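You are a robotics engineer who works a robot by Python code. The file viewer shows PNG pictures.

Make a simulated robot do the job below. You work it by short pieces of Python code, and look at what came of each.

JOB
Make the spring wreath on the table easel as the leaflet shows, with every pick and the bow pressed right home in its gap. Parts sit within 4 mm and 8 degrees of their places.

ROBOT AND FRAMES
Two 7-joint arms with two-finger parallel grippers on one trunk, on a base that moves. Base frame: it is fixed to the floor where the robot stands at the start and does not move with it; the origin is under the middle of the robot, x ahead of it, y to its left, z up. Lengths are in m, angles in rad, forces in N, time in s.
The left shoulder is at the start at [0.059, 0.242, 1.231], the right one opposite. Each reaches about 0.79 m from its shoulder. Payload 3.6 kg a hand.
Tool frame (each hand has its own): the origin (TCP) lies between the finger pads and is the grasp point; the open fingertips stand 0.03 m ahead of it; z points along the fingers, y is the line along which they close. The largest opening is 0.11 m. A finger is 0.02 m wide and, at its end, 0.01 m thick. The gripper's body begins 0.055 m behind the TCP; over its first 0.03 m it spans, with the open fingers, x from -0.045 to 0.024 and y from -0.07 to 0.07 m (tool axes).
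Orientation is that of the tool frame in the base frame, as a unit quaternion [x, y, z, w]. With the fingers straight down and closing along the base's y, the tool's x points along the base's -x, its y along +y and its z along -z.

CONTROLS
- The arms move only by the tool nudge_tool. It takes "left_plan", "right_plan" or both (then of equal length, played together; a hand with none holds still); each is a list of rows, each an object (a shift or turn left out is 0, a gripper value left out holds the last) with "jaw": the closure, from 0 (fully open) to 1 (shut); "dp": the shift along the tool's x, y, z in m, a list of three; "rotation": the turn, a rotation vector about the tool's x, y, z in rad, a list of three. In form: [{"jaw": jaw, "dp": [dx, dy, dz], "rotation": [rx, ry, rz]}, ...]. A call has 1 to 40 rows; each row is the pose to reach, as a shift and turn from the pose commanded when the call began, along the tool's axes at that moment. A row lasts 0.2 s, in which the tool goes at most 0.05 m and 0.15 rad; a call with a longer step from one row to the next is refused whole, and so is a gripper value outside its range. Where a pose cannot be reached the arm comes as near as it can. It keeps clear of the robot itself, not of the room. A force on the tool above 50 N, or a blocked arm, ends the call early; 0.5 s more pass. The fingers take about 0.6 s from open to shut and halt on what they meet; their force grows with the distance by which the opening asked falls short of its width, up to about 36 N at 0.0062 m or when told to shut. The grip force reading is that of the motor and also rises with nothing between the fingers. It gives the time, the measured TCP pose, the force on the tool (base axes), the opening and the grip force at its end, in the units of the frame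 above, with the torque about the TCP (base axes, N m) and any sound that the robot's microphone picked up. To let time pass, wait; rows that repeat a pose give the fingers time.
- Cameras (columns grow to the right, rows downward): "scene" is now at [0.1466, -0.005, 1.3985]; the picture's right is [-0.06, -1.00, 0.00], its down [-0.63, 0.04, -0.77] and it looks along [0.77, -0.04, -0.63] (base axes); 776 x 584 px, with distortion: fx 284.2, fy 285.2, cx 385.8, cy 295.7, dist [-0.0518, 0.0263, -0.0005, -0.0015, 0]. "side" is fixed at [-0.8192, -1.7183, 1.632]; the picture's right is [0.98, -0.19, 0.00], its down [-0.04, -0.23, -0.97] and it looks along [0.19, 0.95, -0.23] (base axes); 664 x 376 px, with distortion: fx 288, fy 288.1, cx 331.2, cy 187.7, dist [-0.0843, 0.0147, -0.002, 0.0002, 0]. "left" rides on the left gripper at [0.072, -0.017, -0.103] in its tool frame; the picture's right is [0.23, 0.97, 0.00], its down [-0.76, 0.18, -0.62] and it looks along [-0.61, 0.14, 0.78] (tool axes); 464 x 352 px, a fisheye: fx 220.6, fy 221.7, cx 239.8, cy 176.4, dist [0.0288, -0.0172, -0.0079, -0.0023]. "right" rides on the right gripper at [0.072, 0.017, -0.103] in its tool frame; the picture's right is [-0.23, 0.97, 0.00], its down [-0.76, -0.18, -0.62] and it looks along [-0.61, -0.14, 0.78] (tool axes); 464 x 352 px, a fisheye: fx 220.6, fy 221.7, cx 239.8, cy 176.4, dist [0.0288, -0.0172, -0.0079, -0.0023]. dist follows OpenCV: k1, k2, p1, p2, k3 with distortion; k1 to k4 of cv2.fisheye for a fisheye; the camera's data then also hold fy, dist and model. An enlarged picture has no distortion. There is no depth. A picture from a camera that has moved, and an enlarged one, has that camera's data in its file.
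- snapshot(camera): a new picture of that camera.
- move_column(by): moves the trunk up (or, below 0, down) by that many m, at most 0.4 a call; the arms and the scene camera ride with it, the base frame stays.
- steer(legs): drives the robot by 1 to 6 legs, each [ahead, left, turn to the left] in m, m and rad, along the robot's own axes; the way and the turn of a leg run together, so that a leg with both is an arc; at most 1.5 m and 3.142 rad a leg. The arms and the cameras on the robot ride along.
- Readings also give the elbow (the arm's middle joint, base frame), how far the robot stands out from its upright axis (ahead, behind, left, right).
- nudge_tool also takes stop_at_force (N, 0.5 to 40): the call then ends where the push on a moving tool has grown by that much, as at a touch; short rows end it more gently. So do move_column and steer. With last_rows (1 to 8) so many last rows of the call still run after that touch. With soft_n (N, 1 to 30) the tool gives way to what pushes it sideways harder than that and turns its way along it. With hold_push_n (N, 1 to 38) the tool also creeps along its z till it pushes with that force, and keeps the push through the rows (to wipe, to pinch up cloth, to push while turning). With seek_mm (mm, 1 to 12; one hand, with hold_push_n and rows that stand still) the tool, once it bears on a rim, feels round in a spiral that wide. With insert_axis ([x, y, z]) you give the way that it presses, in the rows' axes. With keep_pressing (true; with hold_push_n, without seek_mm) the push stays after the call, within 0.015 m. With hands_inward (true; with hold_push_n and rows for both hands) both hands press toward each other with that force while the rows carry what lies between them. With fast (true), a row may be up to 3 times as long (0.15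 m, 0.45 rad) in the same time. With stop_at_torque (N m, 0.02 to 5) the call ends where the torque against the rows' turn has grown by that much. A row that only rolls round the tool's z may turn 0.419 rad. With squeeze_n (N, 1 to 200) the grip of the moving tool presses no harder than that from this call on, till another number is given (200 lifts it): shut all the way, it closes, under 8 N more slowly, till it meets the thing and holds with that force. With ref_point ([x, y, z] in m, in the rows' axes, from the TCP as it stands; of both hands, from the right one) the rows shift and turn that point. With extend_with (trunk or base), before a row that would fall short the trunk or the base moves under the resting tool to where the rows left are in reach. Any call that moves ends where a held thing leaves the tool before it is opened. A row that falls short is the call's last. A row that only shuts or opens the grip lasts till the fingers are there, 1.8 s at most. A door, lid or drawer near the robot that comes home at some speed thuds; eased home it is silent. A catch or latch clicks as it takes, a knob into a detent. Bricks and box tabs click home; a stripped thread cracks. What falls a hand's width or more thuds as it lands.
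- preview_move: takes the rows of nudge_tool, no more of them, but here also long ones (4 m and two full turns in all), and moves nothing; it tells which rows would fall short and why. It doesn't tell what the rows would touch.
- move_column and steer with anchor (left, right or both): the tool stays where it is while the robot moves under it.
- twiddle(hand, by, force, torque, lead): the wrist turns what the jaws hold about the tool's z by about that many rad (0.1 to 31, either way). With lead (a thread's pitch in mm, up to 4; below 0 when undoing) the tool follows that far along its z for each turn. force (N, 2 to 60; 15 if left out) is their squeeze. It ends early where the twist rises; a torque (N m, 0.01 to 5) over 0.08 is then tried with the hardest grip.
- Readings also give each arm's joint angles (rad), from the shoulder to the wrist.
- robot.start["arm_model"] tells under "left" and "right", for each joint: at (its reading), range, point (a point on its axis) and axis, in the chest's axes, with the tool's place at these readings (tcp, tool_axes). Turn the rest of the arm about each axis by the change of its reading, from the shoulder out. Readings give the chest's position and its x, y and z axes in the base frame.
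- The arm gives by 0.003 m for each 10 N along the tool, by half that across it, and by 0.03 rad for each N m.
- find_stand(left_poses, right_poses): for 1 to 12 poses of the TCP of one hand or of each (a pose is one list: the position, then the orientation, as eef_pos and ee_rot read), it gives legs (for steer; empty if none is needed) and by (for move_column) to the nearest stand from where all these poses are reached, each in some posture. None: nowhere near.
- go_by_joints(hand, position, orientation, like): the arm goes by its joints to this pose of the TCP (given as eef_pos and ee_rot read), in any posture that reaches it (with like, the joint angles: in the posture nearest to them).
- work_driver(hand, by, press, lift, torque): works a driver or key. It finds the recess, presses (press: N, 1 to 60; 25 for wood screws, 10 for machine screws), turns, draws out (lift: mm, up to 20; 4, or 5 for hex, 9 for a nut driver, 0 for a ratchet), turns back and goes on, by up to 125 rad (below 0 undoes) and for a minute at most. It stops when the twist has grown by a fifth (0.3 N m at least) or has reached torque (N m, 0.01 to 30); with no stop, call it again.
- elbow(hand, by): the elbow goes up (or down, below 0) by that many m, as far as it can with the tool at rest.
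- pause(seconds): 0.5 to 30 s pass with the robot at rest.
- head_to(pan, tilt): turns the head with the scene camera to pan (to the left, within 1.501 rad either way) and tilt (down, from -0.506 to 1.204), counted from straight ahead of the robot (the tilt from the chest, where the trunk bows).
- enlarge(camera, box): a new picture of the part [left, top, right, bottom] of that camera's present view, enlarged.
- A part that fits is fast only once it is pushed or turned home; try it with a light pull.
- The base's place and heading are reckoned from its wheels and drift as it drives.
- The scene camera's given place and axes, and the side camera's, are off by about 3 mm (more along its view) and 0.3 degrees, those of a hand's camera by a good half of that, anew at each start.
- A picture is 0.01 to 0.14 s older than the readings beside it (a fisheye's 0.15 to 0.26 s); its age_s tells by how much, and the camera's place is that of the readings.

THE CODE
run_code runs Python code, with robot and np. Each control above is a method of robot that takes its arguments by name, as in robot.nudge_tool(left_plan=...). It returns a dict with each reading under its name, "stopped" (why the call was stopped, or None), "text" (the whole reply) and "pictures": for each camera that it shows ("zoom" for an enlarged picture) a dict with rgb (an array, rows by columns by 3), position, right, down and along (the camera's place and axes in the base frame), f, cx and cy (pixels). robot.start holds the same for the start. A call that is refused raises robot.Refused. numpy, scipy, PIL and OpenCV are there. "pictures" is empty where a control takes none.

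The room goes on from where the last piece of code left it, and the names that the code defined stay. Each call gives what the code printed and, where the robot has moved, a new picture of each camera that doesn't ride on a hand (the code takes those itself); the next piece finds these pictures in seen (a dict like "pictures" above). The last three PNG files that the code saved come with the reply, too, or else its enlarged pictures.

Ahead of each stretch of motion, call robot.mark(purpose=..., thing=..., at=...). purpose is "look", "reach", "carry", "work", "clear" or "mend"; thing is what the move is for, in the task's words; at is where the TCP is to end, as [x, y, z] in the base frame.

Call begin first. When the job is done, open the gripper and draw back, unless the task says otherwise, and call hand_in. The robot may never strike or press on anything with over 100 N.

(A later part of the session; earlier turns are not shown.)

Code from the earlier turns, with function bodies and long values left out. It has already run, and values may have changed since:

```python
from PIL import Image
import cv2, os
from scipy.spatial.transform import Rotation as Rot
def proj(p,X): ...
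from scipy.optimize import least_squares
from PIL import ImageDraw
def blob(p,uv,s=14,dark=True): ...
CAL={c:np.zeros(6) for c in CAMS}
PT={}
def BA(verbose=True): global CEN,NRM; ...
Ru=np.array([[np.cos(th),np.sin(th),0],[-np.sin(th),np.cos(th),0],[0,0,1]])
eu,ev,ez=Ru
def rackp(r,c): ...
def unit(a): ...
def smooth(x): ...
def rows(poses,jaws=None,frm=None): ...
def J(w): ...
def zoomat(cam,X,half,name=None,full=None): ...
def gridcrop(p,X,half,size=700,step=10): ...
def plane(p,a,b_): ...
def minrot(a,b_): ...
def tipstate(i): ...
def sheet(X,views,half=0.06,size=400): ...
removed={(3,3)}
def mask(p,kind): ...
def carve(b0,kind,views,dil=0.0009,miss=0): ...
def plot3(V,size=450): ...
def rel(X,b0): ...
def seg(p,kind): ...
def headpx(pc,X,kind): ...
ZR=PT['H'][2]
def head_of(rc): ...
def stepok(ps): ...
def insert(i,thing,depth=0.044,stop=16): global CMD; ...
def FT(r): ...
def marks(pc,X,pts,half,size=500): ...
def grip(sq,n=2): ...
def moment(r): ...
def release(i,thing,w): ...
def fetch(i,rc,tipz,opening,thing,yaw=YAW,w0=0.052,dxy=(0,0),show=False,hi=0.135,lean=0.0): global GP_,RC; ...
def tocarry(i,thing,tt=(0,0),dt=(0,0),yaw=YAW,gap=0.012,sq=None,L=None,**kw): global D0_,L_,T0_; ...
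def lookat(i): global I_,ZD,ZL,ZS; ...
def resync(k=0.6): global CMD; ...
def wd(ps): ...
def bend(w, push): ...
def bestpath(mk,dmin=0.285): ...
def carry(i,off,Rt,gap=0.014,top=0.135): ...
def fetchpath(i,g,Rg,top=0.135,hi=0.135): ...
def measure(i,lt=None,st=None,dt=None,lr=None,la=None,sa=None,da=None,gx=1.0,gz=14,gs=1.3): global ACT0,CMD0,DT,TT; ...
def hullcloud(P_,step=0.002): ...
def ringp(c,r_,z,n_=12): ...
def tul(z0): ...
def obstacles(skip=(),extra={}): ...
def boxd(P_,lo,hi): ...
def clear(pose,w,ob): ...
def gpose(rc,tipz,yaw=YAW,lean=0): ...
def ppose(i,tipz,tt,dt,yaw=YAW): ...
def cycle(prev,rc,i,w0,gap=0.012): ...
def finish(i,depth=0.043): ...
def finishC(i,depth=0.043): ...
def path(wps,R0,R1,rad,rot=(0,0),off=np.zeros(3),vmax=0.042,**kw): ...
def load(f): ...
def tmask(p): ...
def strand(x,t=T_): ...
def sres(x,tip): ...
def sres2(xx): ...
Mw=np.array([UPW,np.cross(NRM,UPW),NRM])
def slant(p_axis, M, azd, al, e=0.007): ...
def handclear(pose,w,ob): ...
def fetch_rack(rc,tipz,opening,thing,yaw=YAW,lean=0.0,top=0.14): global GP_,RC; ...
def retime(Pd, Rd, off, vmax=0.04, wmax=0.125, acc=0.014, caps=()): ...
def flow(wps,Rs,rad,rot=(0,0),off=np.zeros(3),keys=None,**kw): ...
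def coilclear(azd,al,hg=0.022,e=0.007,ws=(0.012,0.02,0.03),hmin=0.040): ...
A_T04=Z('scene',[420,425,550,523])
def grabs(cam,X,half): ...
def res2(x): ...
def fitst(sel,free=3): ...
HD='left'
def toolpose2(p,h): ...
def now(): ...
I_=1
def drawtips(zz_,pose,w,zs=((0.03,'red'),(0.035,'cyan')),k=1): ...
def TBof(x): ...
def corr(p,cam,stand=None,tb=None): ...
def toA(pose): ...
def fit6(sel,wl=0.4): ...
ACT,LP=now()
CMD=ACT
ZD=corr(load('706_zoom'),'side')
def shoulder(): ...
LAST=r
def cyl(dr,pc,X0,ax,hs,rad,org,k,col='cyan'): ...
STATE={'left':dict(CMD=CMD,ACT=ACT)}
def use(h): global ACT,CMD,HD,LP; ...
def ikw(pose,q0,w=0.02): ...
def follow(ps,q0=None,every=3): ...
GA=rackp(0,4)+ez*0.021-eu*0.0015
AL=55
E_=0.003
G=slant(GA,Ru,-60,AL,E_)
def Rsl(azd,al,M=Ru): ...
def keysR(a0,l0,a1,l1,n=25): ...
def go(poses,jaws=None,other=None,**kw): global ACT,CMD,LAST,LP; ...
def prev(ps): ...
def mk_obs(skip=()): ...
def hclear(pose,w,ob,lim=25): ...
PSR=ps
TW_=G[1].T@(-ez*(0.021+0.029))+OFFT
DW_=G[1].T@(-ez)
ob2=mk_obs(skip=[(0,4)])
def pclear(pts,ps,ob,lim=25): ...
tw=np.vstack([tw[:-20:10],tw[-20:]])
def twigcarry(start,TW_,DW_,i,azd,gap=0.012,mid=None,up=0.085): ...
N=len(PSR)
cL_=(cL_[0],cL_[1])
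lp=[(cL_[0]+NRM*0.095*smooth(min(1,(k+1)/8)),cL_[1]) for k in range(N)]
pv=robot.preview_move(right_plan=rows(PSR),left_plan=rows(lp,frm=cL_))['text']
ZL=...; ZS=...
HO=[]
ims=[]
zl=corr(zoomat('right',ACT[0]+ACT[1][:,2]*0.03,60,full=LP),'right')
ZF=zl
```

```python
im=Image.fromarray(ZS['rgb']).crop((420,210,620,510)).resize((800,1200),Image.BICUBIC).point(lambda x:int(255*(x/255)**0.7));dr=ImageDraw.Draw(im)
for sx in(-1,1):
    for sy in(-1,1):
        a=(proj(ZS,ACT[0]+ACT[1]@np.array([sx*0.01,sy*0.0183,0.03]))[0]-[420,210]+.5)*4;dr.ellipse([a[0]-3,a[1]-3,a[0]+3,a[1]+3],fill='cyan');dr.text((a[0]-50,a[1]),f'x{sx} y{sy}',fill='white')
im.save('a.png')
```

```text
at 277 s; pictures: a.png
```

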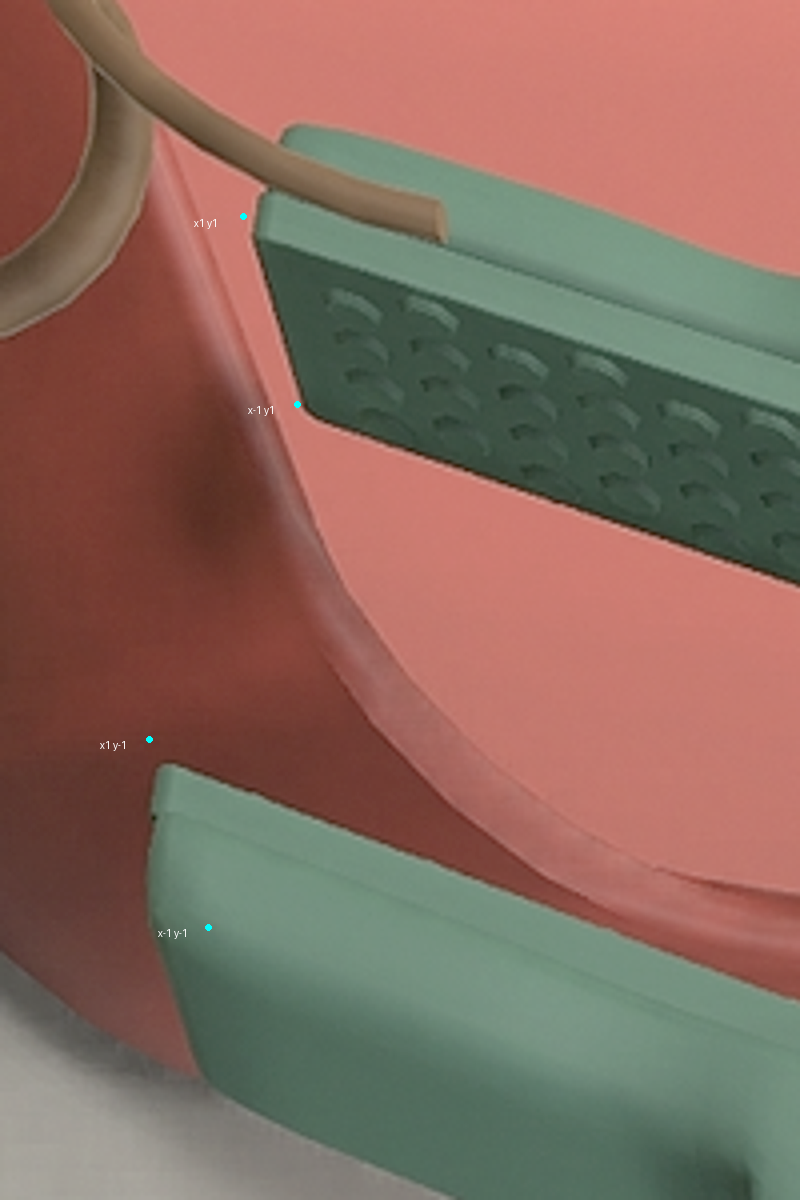

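```python
ZFraw=zoomat('right',ACT[0]+ACT[1][:,2]*0.03,60,full=LP);assert abs(ZFraw['cx']-ZF['cx'])<1e-6
HO[0]=(HO[0][0],HO[0][1],HO[0][2]+[-17,-19],HO[0][3])
wy=0.0353/2+0.0007
FR=[((0.01,-wy,0.03),(235,453)),((-0.01,-wy,0.03),(293,620)),((0.01,wy,0.03),(616,370))]
FS=[((0.01,wy,0.03),(251,234)),((-0.01,wy,0.03),(306,413)),((0.01,-wy,0.03),(160,761))]
def dpose(x,pose): 
    Rm=Rot.from_rotvec(x[3:6]*1e-3).as_matrix();return lambda P_:(Rm@(P_-pose[0])+pose[0]+x[:3]*1e-3),Rm
def camwith(p,cam,e,x,pose):
    old=CAL[cam].copy();CAL[cam]=e*1e-3;q_=corr(p,cam);CAL[cam]=old;f,Rm=dpose(x,pose)
    q_.update(position=f(q_['position']),right=Rm@q_['right'],down=Rm@q_['down'],along=Rm@q_['along']);return q_
def resR(y):
    x,e=y[:6],y[6:];f,Rm=dpose(x,ACT);out=[x/[2,2,2,4,4,4],e/[1.8,1.8,2.5,3.5,3.5,3.5]]
    for rc,p,b_,k in HO: out.append((proj(camwith(p,'right',e,x,ACT),rackp(*rc))[0]-b_)/k/0.35)
    c=camwith(ZFraw,'right',e,x,ACT)
    for P_,uv in FR: out.append((proj(c,f(ACT[0]+ACT[1]@P_))[0]-(np.array(uv)/2-.5))/5.2/0.35)
    for P_,uv in FS: out.append((proj(ZS,f(ACT[0]+ACT[1]@P_))[0]-(np.array(uv)/4-.5+[420,210]))/3.7/0.7)
    return np.concatenate(out)
s=least_squares(resR,np.zeros(12));print('hand',Ru@s.x[:3],Ru@s.x[3:6],'cam',s.x[6:],'old',CAL['right']*1e3);print(np.round(s.fun[12:].reshape(-1,2),1).tolist())
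XH=s.x[:6];ER=s.x[6:];CAL['right']=ER*1e-3
cR_=camwith(ZFraw,'right',ER,XH,ACT)
# collar's axis: ends of the collar in the hand camera (2x picture) and in two head pictures
def fitaxis(obs,X0):
    def f(a):
        out=[]
        for c,h,uv,sg in obs: out.append((proj(c,X0+Ru.T@np.array([a[0]+a[2]*h,a[1]+a[3]*h,h+a[4]])*1e-3)[0]-uv)/sg)
        return np.concatenate(out+[[a[4]/2]])
    s=least_squares(f,np.zeros(5));print(np.round(s.x,3),np.round(s.fun,1));return s.x
hx=lambda uv:np.array(uv)/2-.5
ax_=fitaxis([(cR_,0,hx((480,392)),2),(cR_,8.5,hx((458,347)),2),(cR_,25.5,hx((418,272)),2),(corr(A_T04,'scene',1),8.5,proj(corr(A_T04,'scene',1),rackp(0,4)+ez*0.0085-eu*0.0003)[0],3)],rackp(0,4))
ims=[]
axd=unit(Ru.T@np.array([ax_[2],ax_[3],1]));X0=rackp(0,4)+Ru.T@np.array([ax_[0],ax_[1],ax_[4]])*1e-3
for pc in (cR_,ZS,corr(A_T04,'scene',1)):
    im,(u0,v0,k)=gridcrop(pc,GA,75,size=600,step=1000);dr=ImageDraw.Draw(im);cyl(dr,pc,X0,axd,(0,0.0085,0.0255),(0.003,0.0063,0.0063),np.array([u0,v0]),k);ims.append(np.array(im))
Image.fromarray(np.hstack(ims)).save('a.png')
```

```text
hand [-0.1432 -1.8924 -2.297 ] [-2.9975 -1.543   2.4277] cam [ 1.3153 -0.3493 -3.5072 -0.8545  2.8992 -1.8577] old [-0.1342  0.2329 -2.145  -1.1216  0.1067 -2.9543]
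[[-0.2, 0.3], [-0.5, 0.1], [0.1, 0.1], [0.1, 0.1], [0.5, -0.0], [0.4, 0.2], [-0.3, -0.4], [0.1, 0.1], [0.0, 0.1], [0.1, -0.7], [0.8, 0.0], [-0.8, -0.1], [0.3, -0.1], [0.3, 0.6], [0.2, -0.3]]
[-0.822 -0.366 -0.047  0.124  2.418] [-0.2 -0.7  0.6  1.5 -0.1 -0.3 -0.6 -0.3  1.2]
at 277 s; pictures: a.png
```

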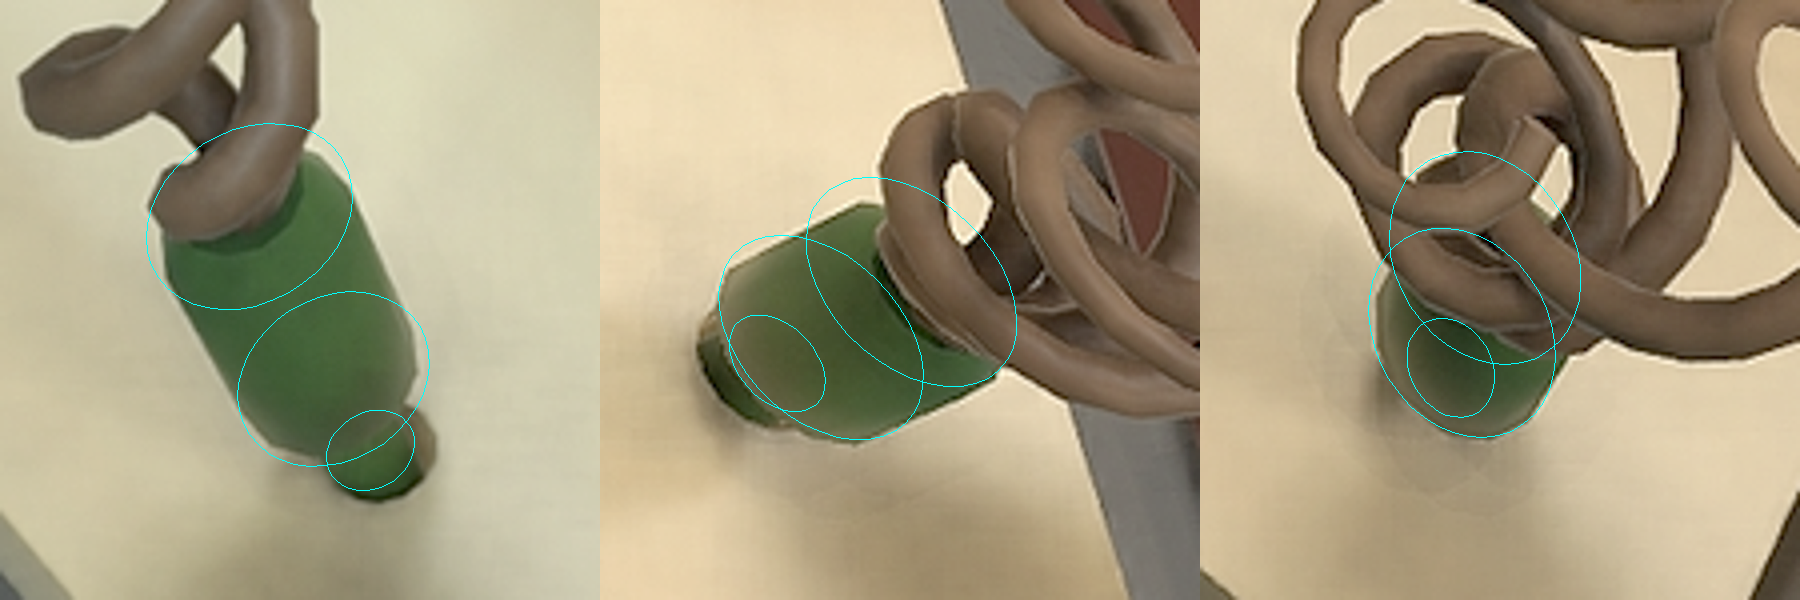

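```python
def cropxy(pc,X,half,size,xy):
    uv=proj(pc,X)[0];return np.array([int(uv[0]-half),int(uv[1]-half)])+np.array(xy)/(size/(2*half))-.5
cA=corr(A_T04,'scene',1)
obs=[(cR_,0,cropxy(cR_,GA,75,600,(372,460)),1.5),(cR_,8.5,cropxy(cR_,GA,75,600,(326,392)),2),(cR_,25.5,cropxy(cR_,GA,75,600,(245,218)),2),
     (ZS,8.5,cropxy(ZS,GA,75,600,(205,350)),2.5),(ZS,25.5,cropxy(ZS,GA,75,600,(330,289)),2),(cA,8.5,cropxy(cA,GA,75,600,(262,342)),2)]
ax_=fitaxis(obs,rackp(0,4))
ims=[];axd=unit(Ru.T@np.array([ax_[2],ax_[3],1]));X0=rackp(0,4)+Ru.T@np.array([ax_[0],ax_[1],ax_[4]])*1e-3
for pc in (cR_,ZS,cA):
    im,(u0,v0,k)=gridcrop(pc,GA,75,size=600,step=1000);dr=ImageDraw.Draw(im);cyl(dr,pc,X0,axd,(0,0.0085,0.0255),(0.003,0.006,0.006),np.array([u0,v0]),k);ims.append(np.array(im))
Image.fromarray(np.hstack(ims)).save('a.png')
```

```text
[-1.239 -0.486 -0.049  0.111  2.003] [-0.7 -0.2  0.6 -0.6  0.3  1.2  1.9 -0.5 -1.4  0.2 -0.1 -0.2  1. ]
at 277 s; pictures: a.png
```

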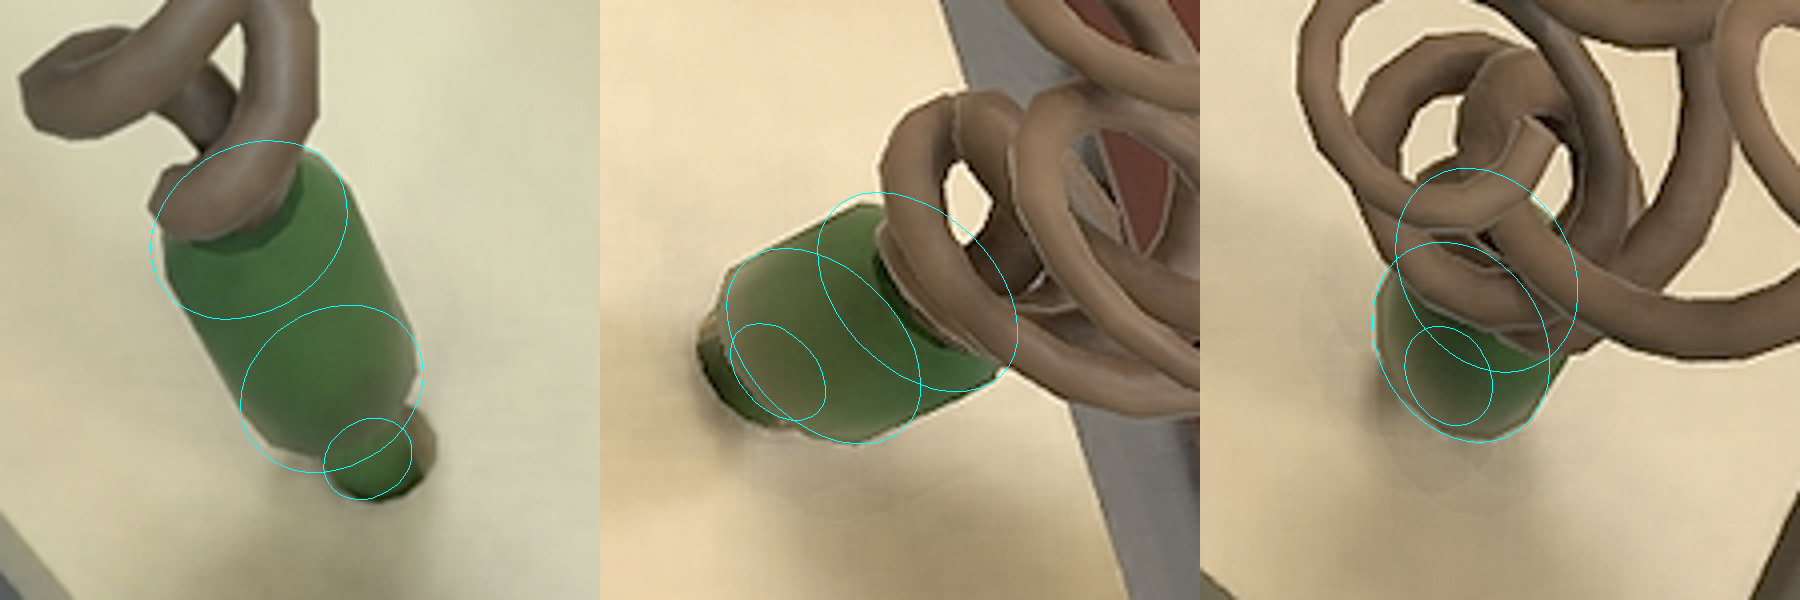

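```python
E_=0.004;OFFT=np.array([0,0,0.03-E_]);HG=0.0215
GA=rackp(0,4)+ez*HG+Ru.T@np.array([-0.0008,0.0005,0]);G=slant(GA,Ru,-60,AL,E_)
bias=XH[:3]*1e-3+0.6*(ACT[0]-CMD[0]);Gc=(G[0]-bias,G[1])
ps=flow([CMD[0],Gc[0]],[CMD[1],Gc[1]],[],vmax=0.014);ps+=[ps[-1]];print(len(ps),prev(ps))
robot.mark(purpose='reach',thing='curly twig',at=[float(x) for x in G[0]])
r=go(ps)
def twigview(name,X,ax,X0,hs=(0,0.0085,0.0255)):
    global ZL,ZS
    ZL=camwith(zoomat(HD,X,50,full=LP),HD,CAL[HD]*1e3,XH,ACT);ZS=corr(zoomat('scene',X,(65,49)),'scene');f,Rm=dpose(XH,ACT);ims=[]
    for pc,hf in ((ZL,150),(ZS,110)):
        im,(u0,v0,k)=gridcrop(pc,X,hf,size=750,step=20);dr=ImageDraw.Draw(im);cyl(dr,pc,X0,ax,hs,(0.003,0.006,0.006),np.array([u0,v0]),k)
        w=LAST[HD+'_gripper_width']+0.0014
        for sy in(-1,1):
            a=(proj(pc,np.array([f(ACT[0]+ACT[1]@np.array(c)) for c in((.01,sy*w/2,0.0),(.01,sy*w/2,.03),(-.01,sy*w/2,.03),(-.01,sy*w/2,0))]))-[u0,v0]+.5)*k;dr.line([tuple(q_) for q_ in a],fill='red')
        ims.append(np.array(im))
    Image.fromarray(np.hstack(ims)).save(name)
twigview('a.png',GA,axd,X0);print('grip point in tool',ACT[1].T@(GA-ACT[0]-XH[:3]*1e-3)*1000)
```

```text
6 every row is in reach
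t 278.8 rows 6 stopped None err [-1.4 -1.6  0.2] [-4.3 -1.1  3.5] F [0.4, -0.6, 0.4] T [0.01, -0.01, -0.02] w 0.0353 0.0 q [1.723, 1.59, -2.58, 2.073, -0.147, 0.344, -2.405] ["right joints allow a turn about the tool's z of: [5.411, -0.524]"]
grip point in tool [ 2.4208 -0.0494 27.1188]
at 279 s; pictures: scene, side, a.png
```

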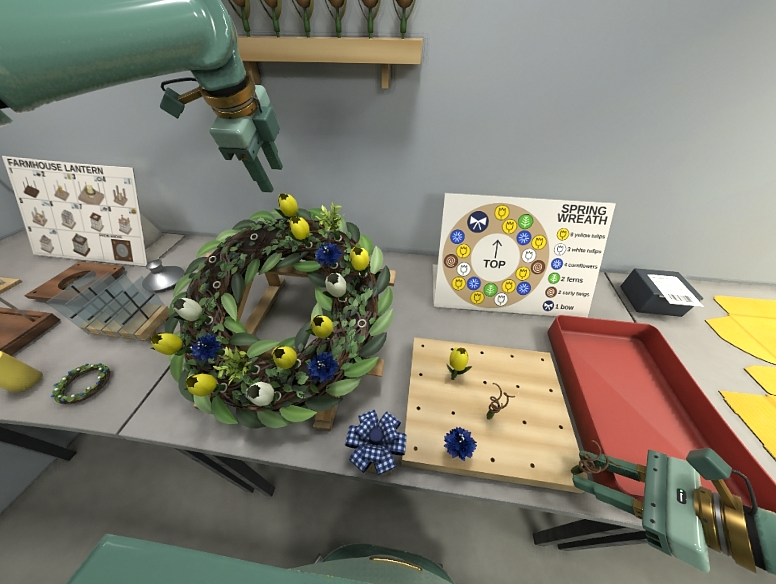

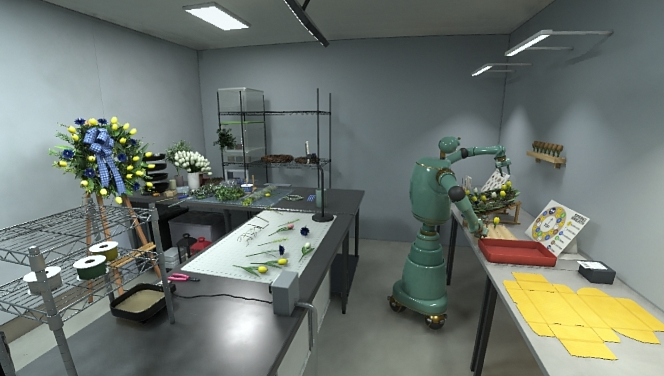

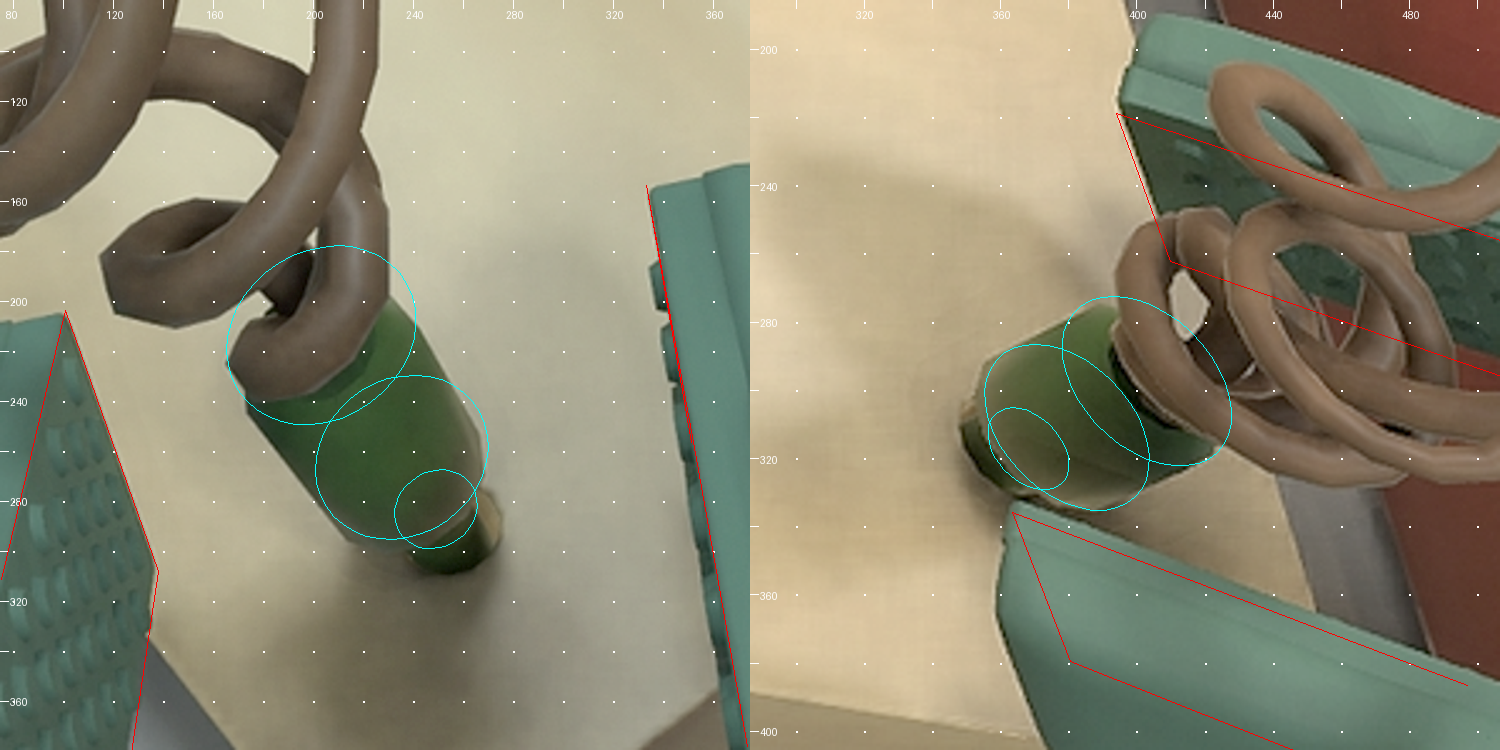

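```python
resync(0.3);r=grip(30,2);twigview('a.png',GA,ez,rackp(0,4)+ez*0.001)
```

```text
t 280.2 rows 2 stopped None err [ 0.7 -0.8  1.9] [-4.4 -1.7 -5.1] F [-0.5, -1.9, 2.6] T [0.01, 0.04, 0.0] w 0.0107 25.9 q [1.719, 1.592, -2.574, 2.075, -0.134, 0.337, -2.409] ["right joints allow a turn about the tool's z of: [5.411, -0.524]"]
at 280 s; pictures: scene, side, a.png
```

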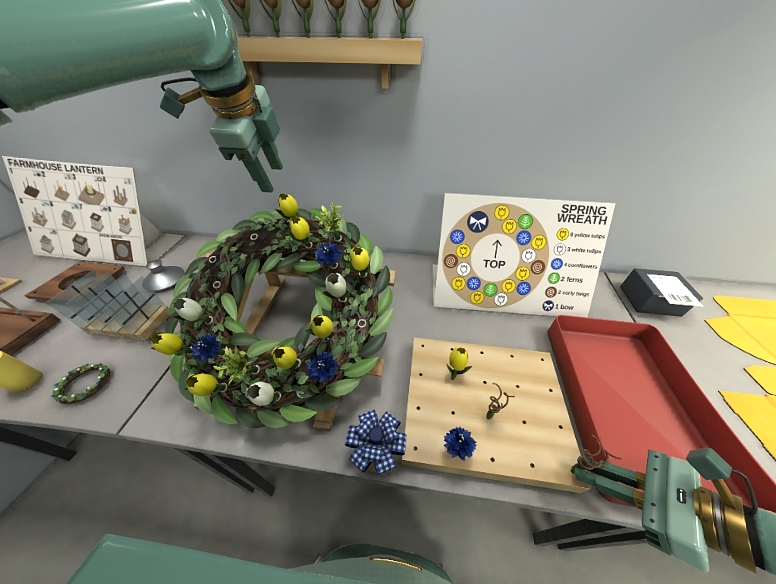

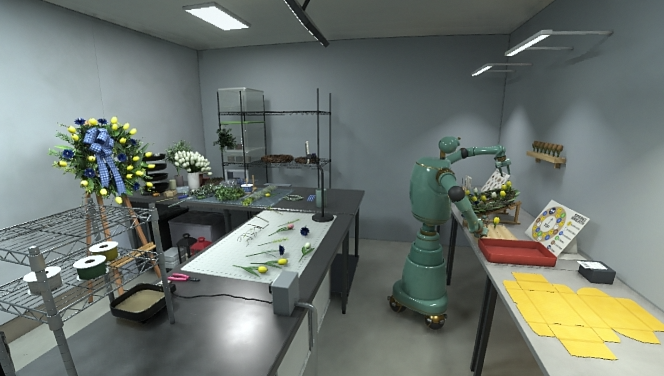

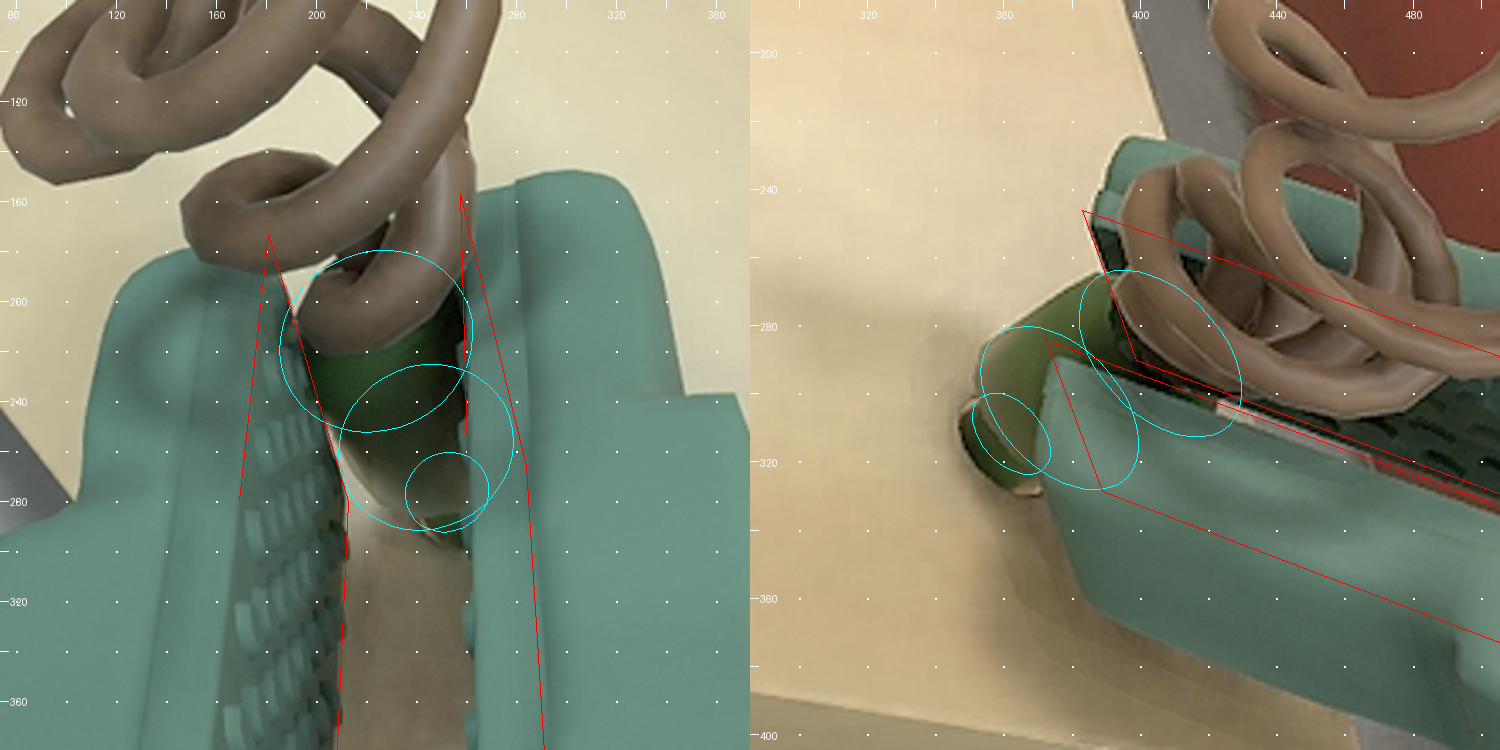

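```python
tru=ACT[0]+XH[:3]*1e-3+ez*0.001
TW_=ACT[1].T@(rackp(0,4)-ez*0.0275-tru);DW_=ACT[1].T@(-ez);print(TW_*1000,DW_);TW_[1]=0;DW_[1]=0;DW_=unit(DW_)
cs=twigcarry(CMD,TW_,DW_,7,-97,gap=0.014,mid=[np.array([0.69,0.09,ZR+0.16])@Ru]);cs+=[cs[-1]]
print(len(cs),stepok(cs),wd(cs),pclear(tw,cs,ob2),[(k,hclear(p_,0.013,ob2)) for k,p_ in enumerate(cs) if hclear(p_,0.013,ob2)]);print(np.round([Ru@(p_+R_@TW_)-[0,0,ZR] for p_,R_ in cs[:8]],3))
pv=prev(cs);print(pv)
def look2(i,tt,half=(110,80,60)):
    global ZL,ZS,ZD,I_
    I_=i;X=ACT[0]+ACT[1]@tt
    ZL=corr(zoomat(HD,X,38,full=LP),HD);ZS=corr(zoomat('scene',X+NRM*0.03,(65,49)),'scene');ZD=corr(zoomat('side',X+NRM*0.03,(35,20)),'side')
    a,_=gridcrop(ZL,X+NRM*0.008,half[0],size=600);b_,_=gridcrop(ZS,X+NRM*0.022,half[1],size=600);c_,_=gridcrop(ZD,X+NRM*0.022,half[2],size=600)
    Image.fromarray(np.hstack([np.array(a),np.array(b_),np.array(c_)])).save('a.png')
    print('expected tip',proj(ZL,X),proj(ZS,X),proj(ZD,X),'ring',proj(ZL,PT[i]),proj(ZS,PT[i]),proj(ZD,PT[i]))
if pv.startswith('every') and stepok(cs)[1]<0.148:
    robot.mark(purpose='carry',thing='curly twig',at=[float(x) for x in slant(PT[7]+NRM*0.015,Mw,-97,AL,E_)[0]])
    r=go(cs);removed.add((0,4));print('elbow',Ru@np.array(r['right_elbow']));look2(7,TW_)
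```

```text
[-40.525   -0.7891  55.9285] [-0.8174 -0.0037  0.576 ]
23 (np.float64(0.0381), 0.085) (np.float64(0.302), np.float64(0.421)) {} [(0, {'tray': 18.2})]
[[ 0.54   0.042 -0.021]
 [ 0.54   0.042 -0.007]
 [ 0.54   0.042  0.006]
 [ 0.54   0.042  0.026]
 [ 0.546  0.044  0.057]
 [ 0.565  0.05   0.089]
 [ 0.594  0.059  0.112]
 [ 0.627  0.07   0.129]]
every row is in reach
t 285.1 rows 23 stopped None err [0.3 1.3 0.2] [ 0.7 -5.2 -2.6] F [0.5, 0.0, -0.3] T [0.02, 0.03, -0.02] w 0.0106 24.9 q [1.55, 0.415, -1.702, 1.794, -1.861, 0.529, -0.644] ["right joints allow a turn about the tool's z of: [4.538, -2.443]"]
elbow [ 0.5775 -0.0084  1.2067]
expected tip [[229.8066 238.9715]] [[406.0281 324.5569]] [[338.1379 223.3712]] ring [[237.903 273.78 ]] [[415.5696 339.3595]] [[342.9208 238.4755]]
at 285 s; pictures: scene, side, a.png
```

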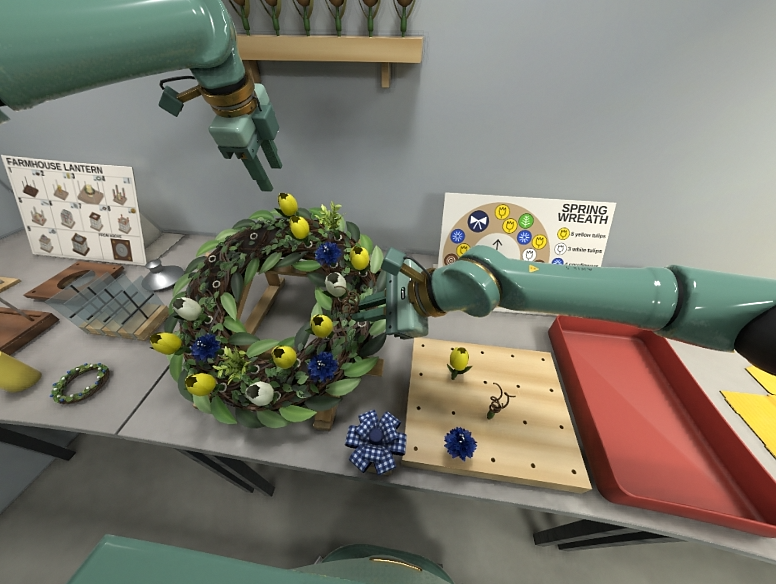

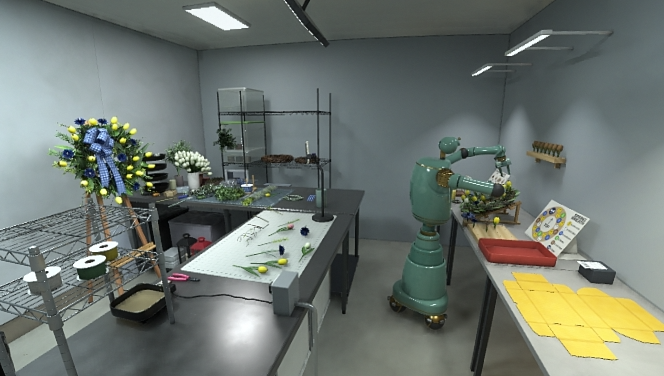

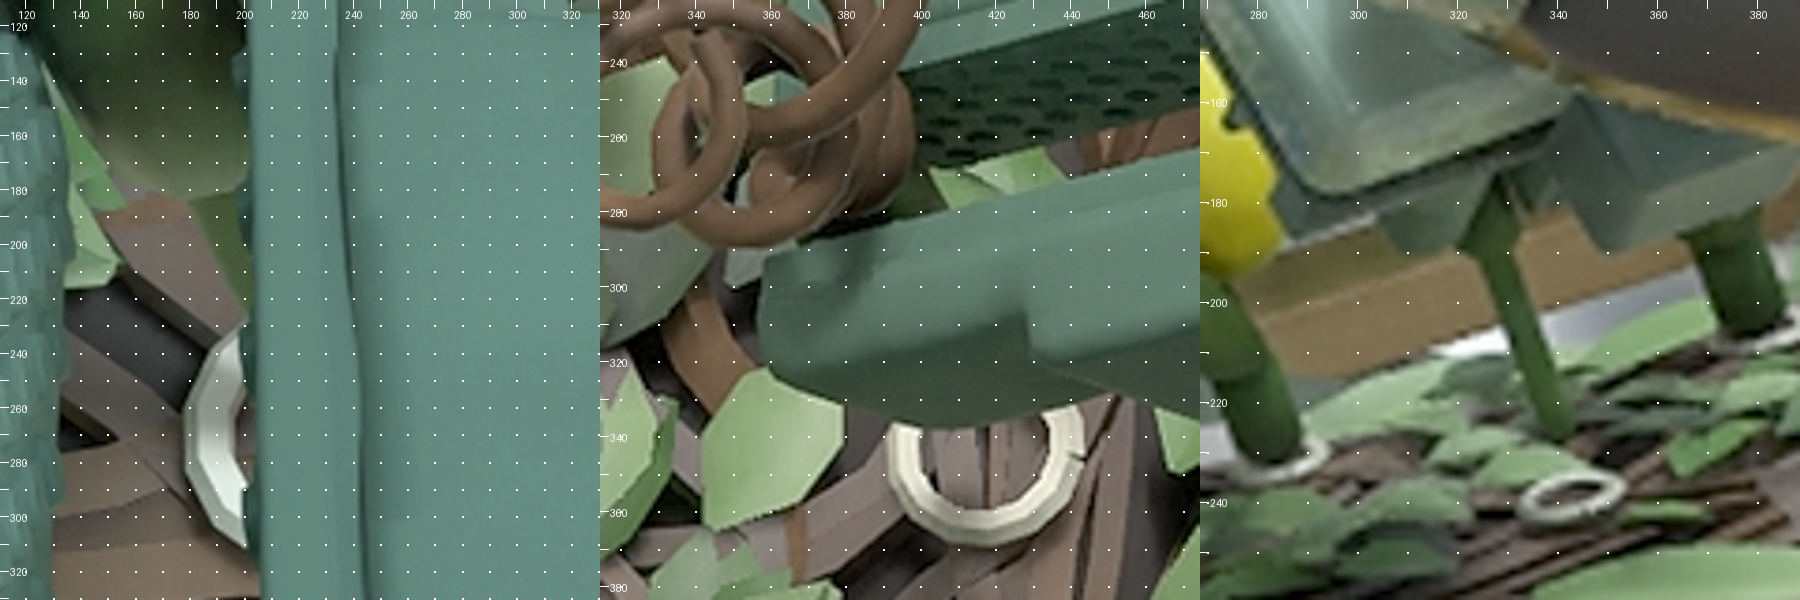

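```python
fs=sorted([f for f in os.listdir('pics') if f.endswith('right.json')]);print(fs[-4:])
pg=load(fs[-2][:-5]);a=np.array(Image.fromarray(pg['rgb']).crop((130,0,340,210)).resize((840,840),Image.BICUBIC));b_=np.array(Image.fromarray(LP['rgb']).crop((130,0,340,210)).resize((840,840),Image.BICUBIC))
Image.fromarray(np.hstack([a,b_])).point(lambda x:int(255*(x/255)**0.7)).save('a.png')
zf=zoomat('right',ACT[0]+ACT[1][:,2]*0.03,70,full=LP);zfc=corr(zf,'right');im=Image.fromarray(zf['rgb']).resize((928,928),Image.BICUBIC).point(lambda x:int(255*(x/255)**0.7));dr=ImageDraw.Draw(im)
for i in (5,6,7,8,9): cyl(dr,zfc,PT[i],NRM,(0,),(0.0085,),np.zeros(2),2,'red')
im.save('b.png')
im,(u0,v0,k)=gridcrop(ZS,ACT[0]+ACT[1][:,2]*0.02,150,size=900,step=20);dr=ImageDraw.Draw(im);w=0.0106+0.0014
for sy in(-1,1):
    a=(proj(ZS,np.array([ACT[0]+ACT[1]@np.array(c) for c in((.01,sy*w/2,0.0),(.01,sy*w/2,.03),(-.01,sy*w/2,.03),(-.01,sy*w/2,0))]))-[u0,v0]+.5)*k;dr.line([tuple(q_) for q_ in a],fill='red')
cyl(dr,ZS,PT[7],NRM,(0,),(0.0085,),np.array([u0,v0]),k,'cyan');im.save('c.png');print(u0,v0,k)
```

```text
['760_right.json', '778_right.json', '784_right.json', '791_right.json']
249 122 3.0
at 285 s; pictures: a.png, b.png, c.png
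```

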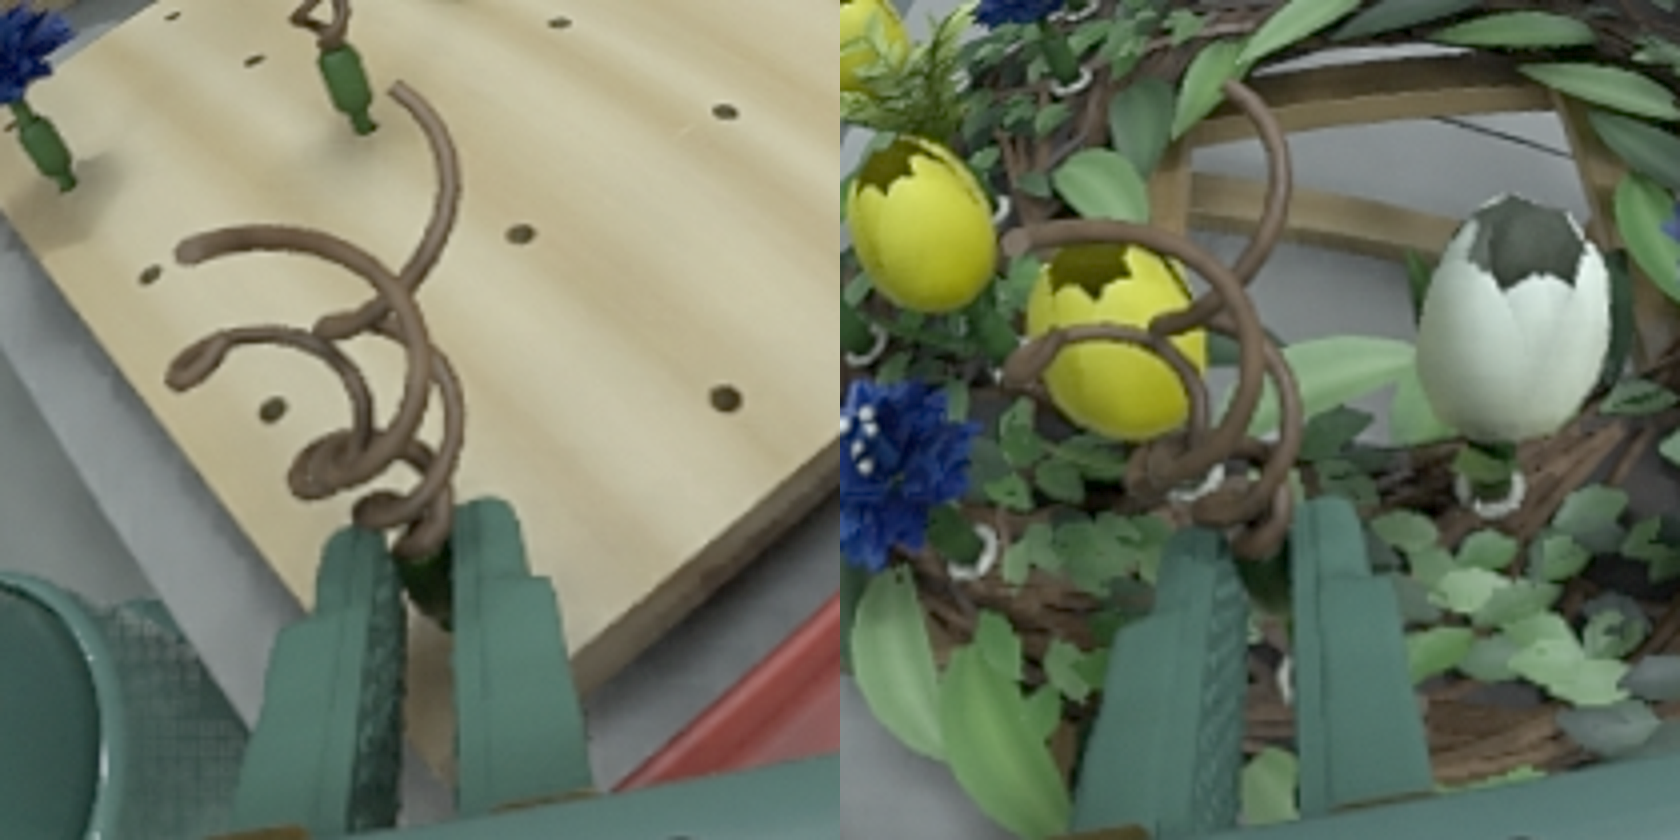

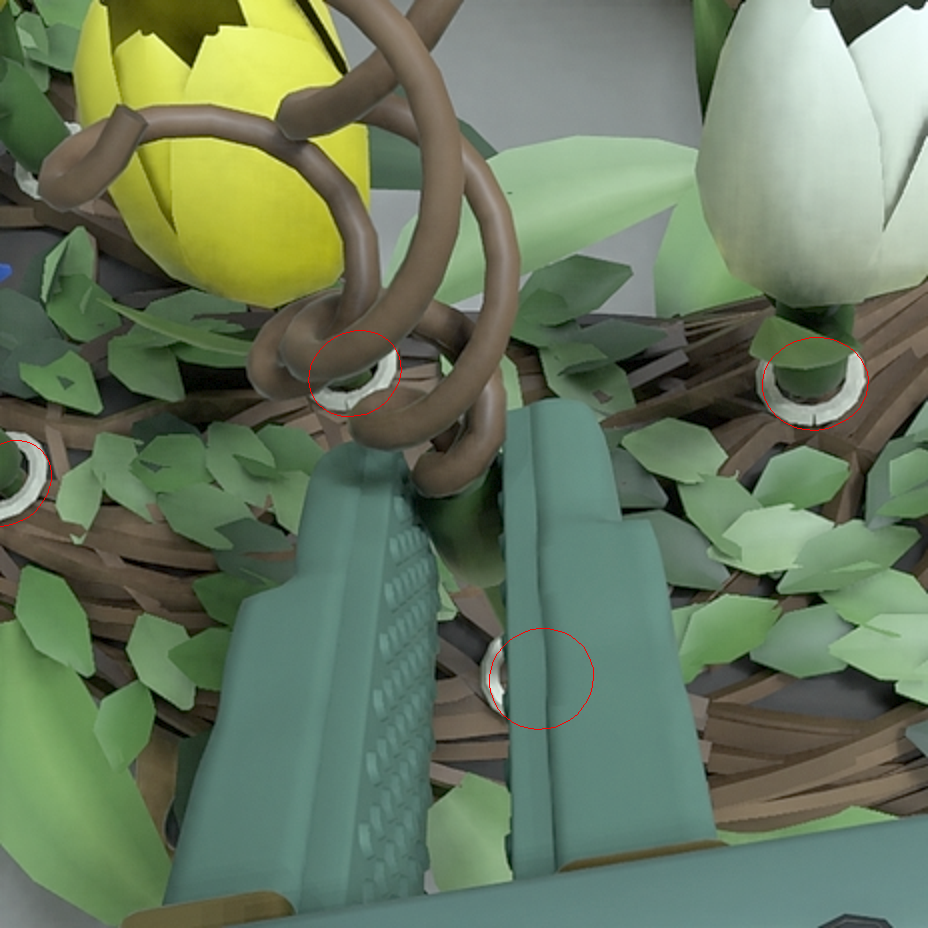

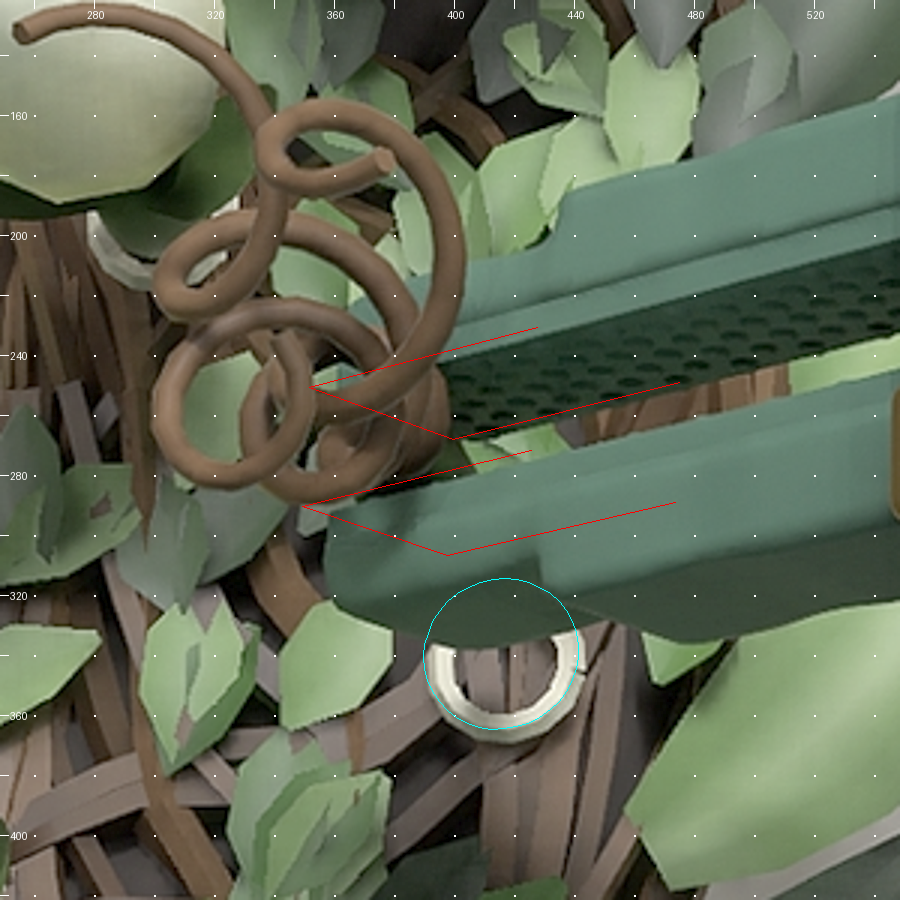

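```python
ey=np.array([0,1.,0]);ein=np.cross(ey,DW_)
def fitw(TW0,DW0,obs_t,obs_a,prior=(1.4,1.5,3,0.04,0.04)):
    ein=unit(np.cross(ey,DW0))
    def mk(x): return TW0+(ein*x[0]+ey*x[1]+DW0*x[2])*1e-3,unit(DW0+ein*x[3]+ey*x[4])
    def res(x):
        t,d=mk(x);X=ACT[0]+ACT[1]@t;d=ACT[1]@d;e=list(x/np.array(prior))
        for c_,uv,sg in obs_t: e+=list((proj(c_,X)[0]-uv)/sg)
        for c_,uv,sg in obs_a:
            q_=proj(c_,np.array([X,X-d*0.05]));nn=unit([q_[1,1]-q_[0,1],q_[0,0]-q_[1,0]]);e.append((np.array(uv)-q_[0])@nn/sg)
        return e
    s=least_squares(res,np.zeros(5));print(np.round(s.x,3),np.round(s.fun,1));return mk(s.x)
im,(u0,v0,k)=gridcrop(ZD,PT[7]+NRM*0.028,36,size=864,step=10);dr=ImageDraw.Draw(im);cyl(dr,ZD,PT[7],NRM,(0,),(0.0085,),np.array([u0,v0]),k,'red')
TT,DT=fitw(TW_,DW_,[(ZD,(340.4,226.6),0.6)],[(ZD,(326.4,192),0.5),(ZD,(333.2,209),0.5)]);ACT0,CMD0=ACT,CMD;print(TT*1000,DT,'tip to ring',tipstate(7))
X=ACT[0]+ACT[1]@TT;d=ACT[1]@DT;cyl(dr,ZD,X,-d,(0.002,0.018,0.034),(0.003,0.003,0.006),np.array([u0,v0]),k,'cyan');im.save('a.png')
im=Image.fromarray(zf['rgb']).crop((180,200,320,380)).resize((700,900),Image.BICUBIC).point(lambda x:int(255*(x/255)**0.6));dr=ImageDraw.Draw(im);cyl(dr,zfc,X,-d,(0.002,0.012,0.022,0.037,0.054),(0.003,0.003,0.003,0.006,0.006),np.array([180,200]),5,'cyan');im.save('b.png')
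```

```text
[-0.427  0.534  3.221 -0.006  0.02 ] [-0.3  0.4  1.1 -0.2  0.5 -0.4 -0.1  0.1  0. ]
[-43.4041   0.5345  57.4347] [-0.8207  0.0197  0.571 ] tip to ring [  0.9   1.3 -10.9]
at 285 s; pictures: a.png, b.png
```

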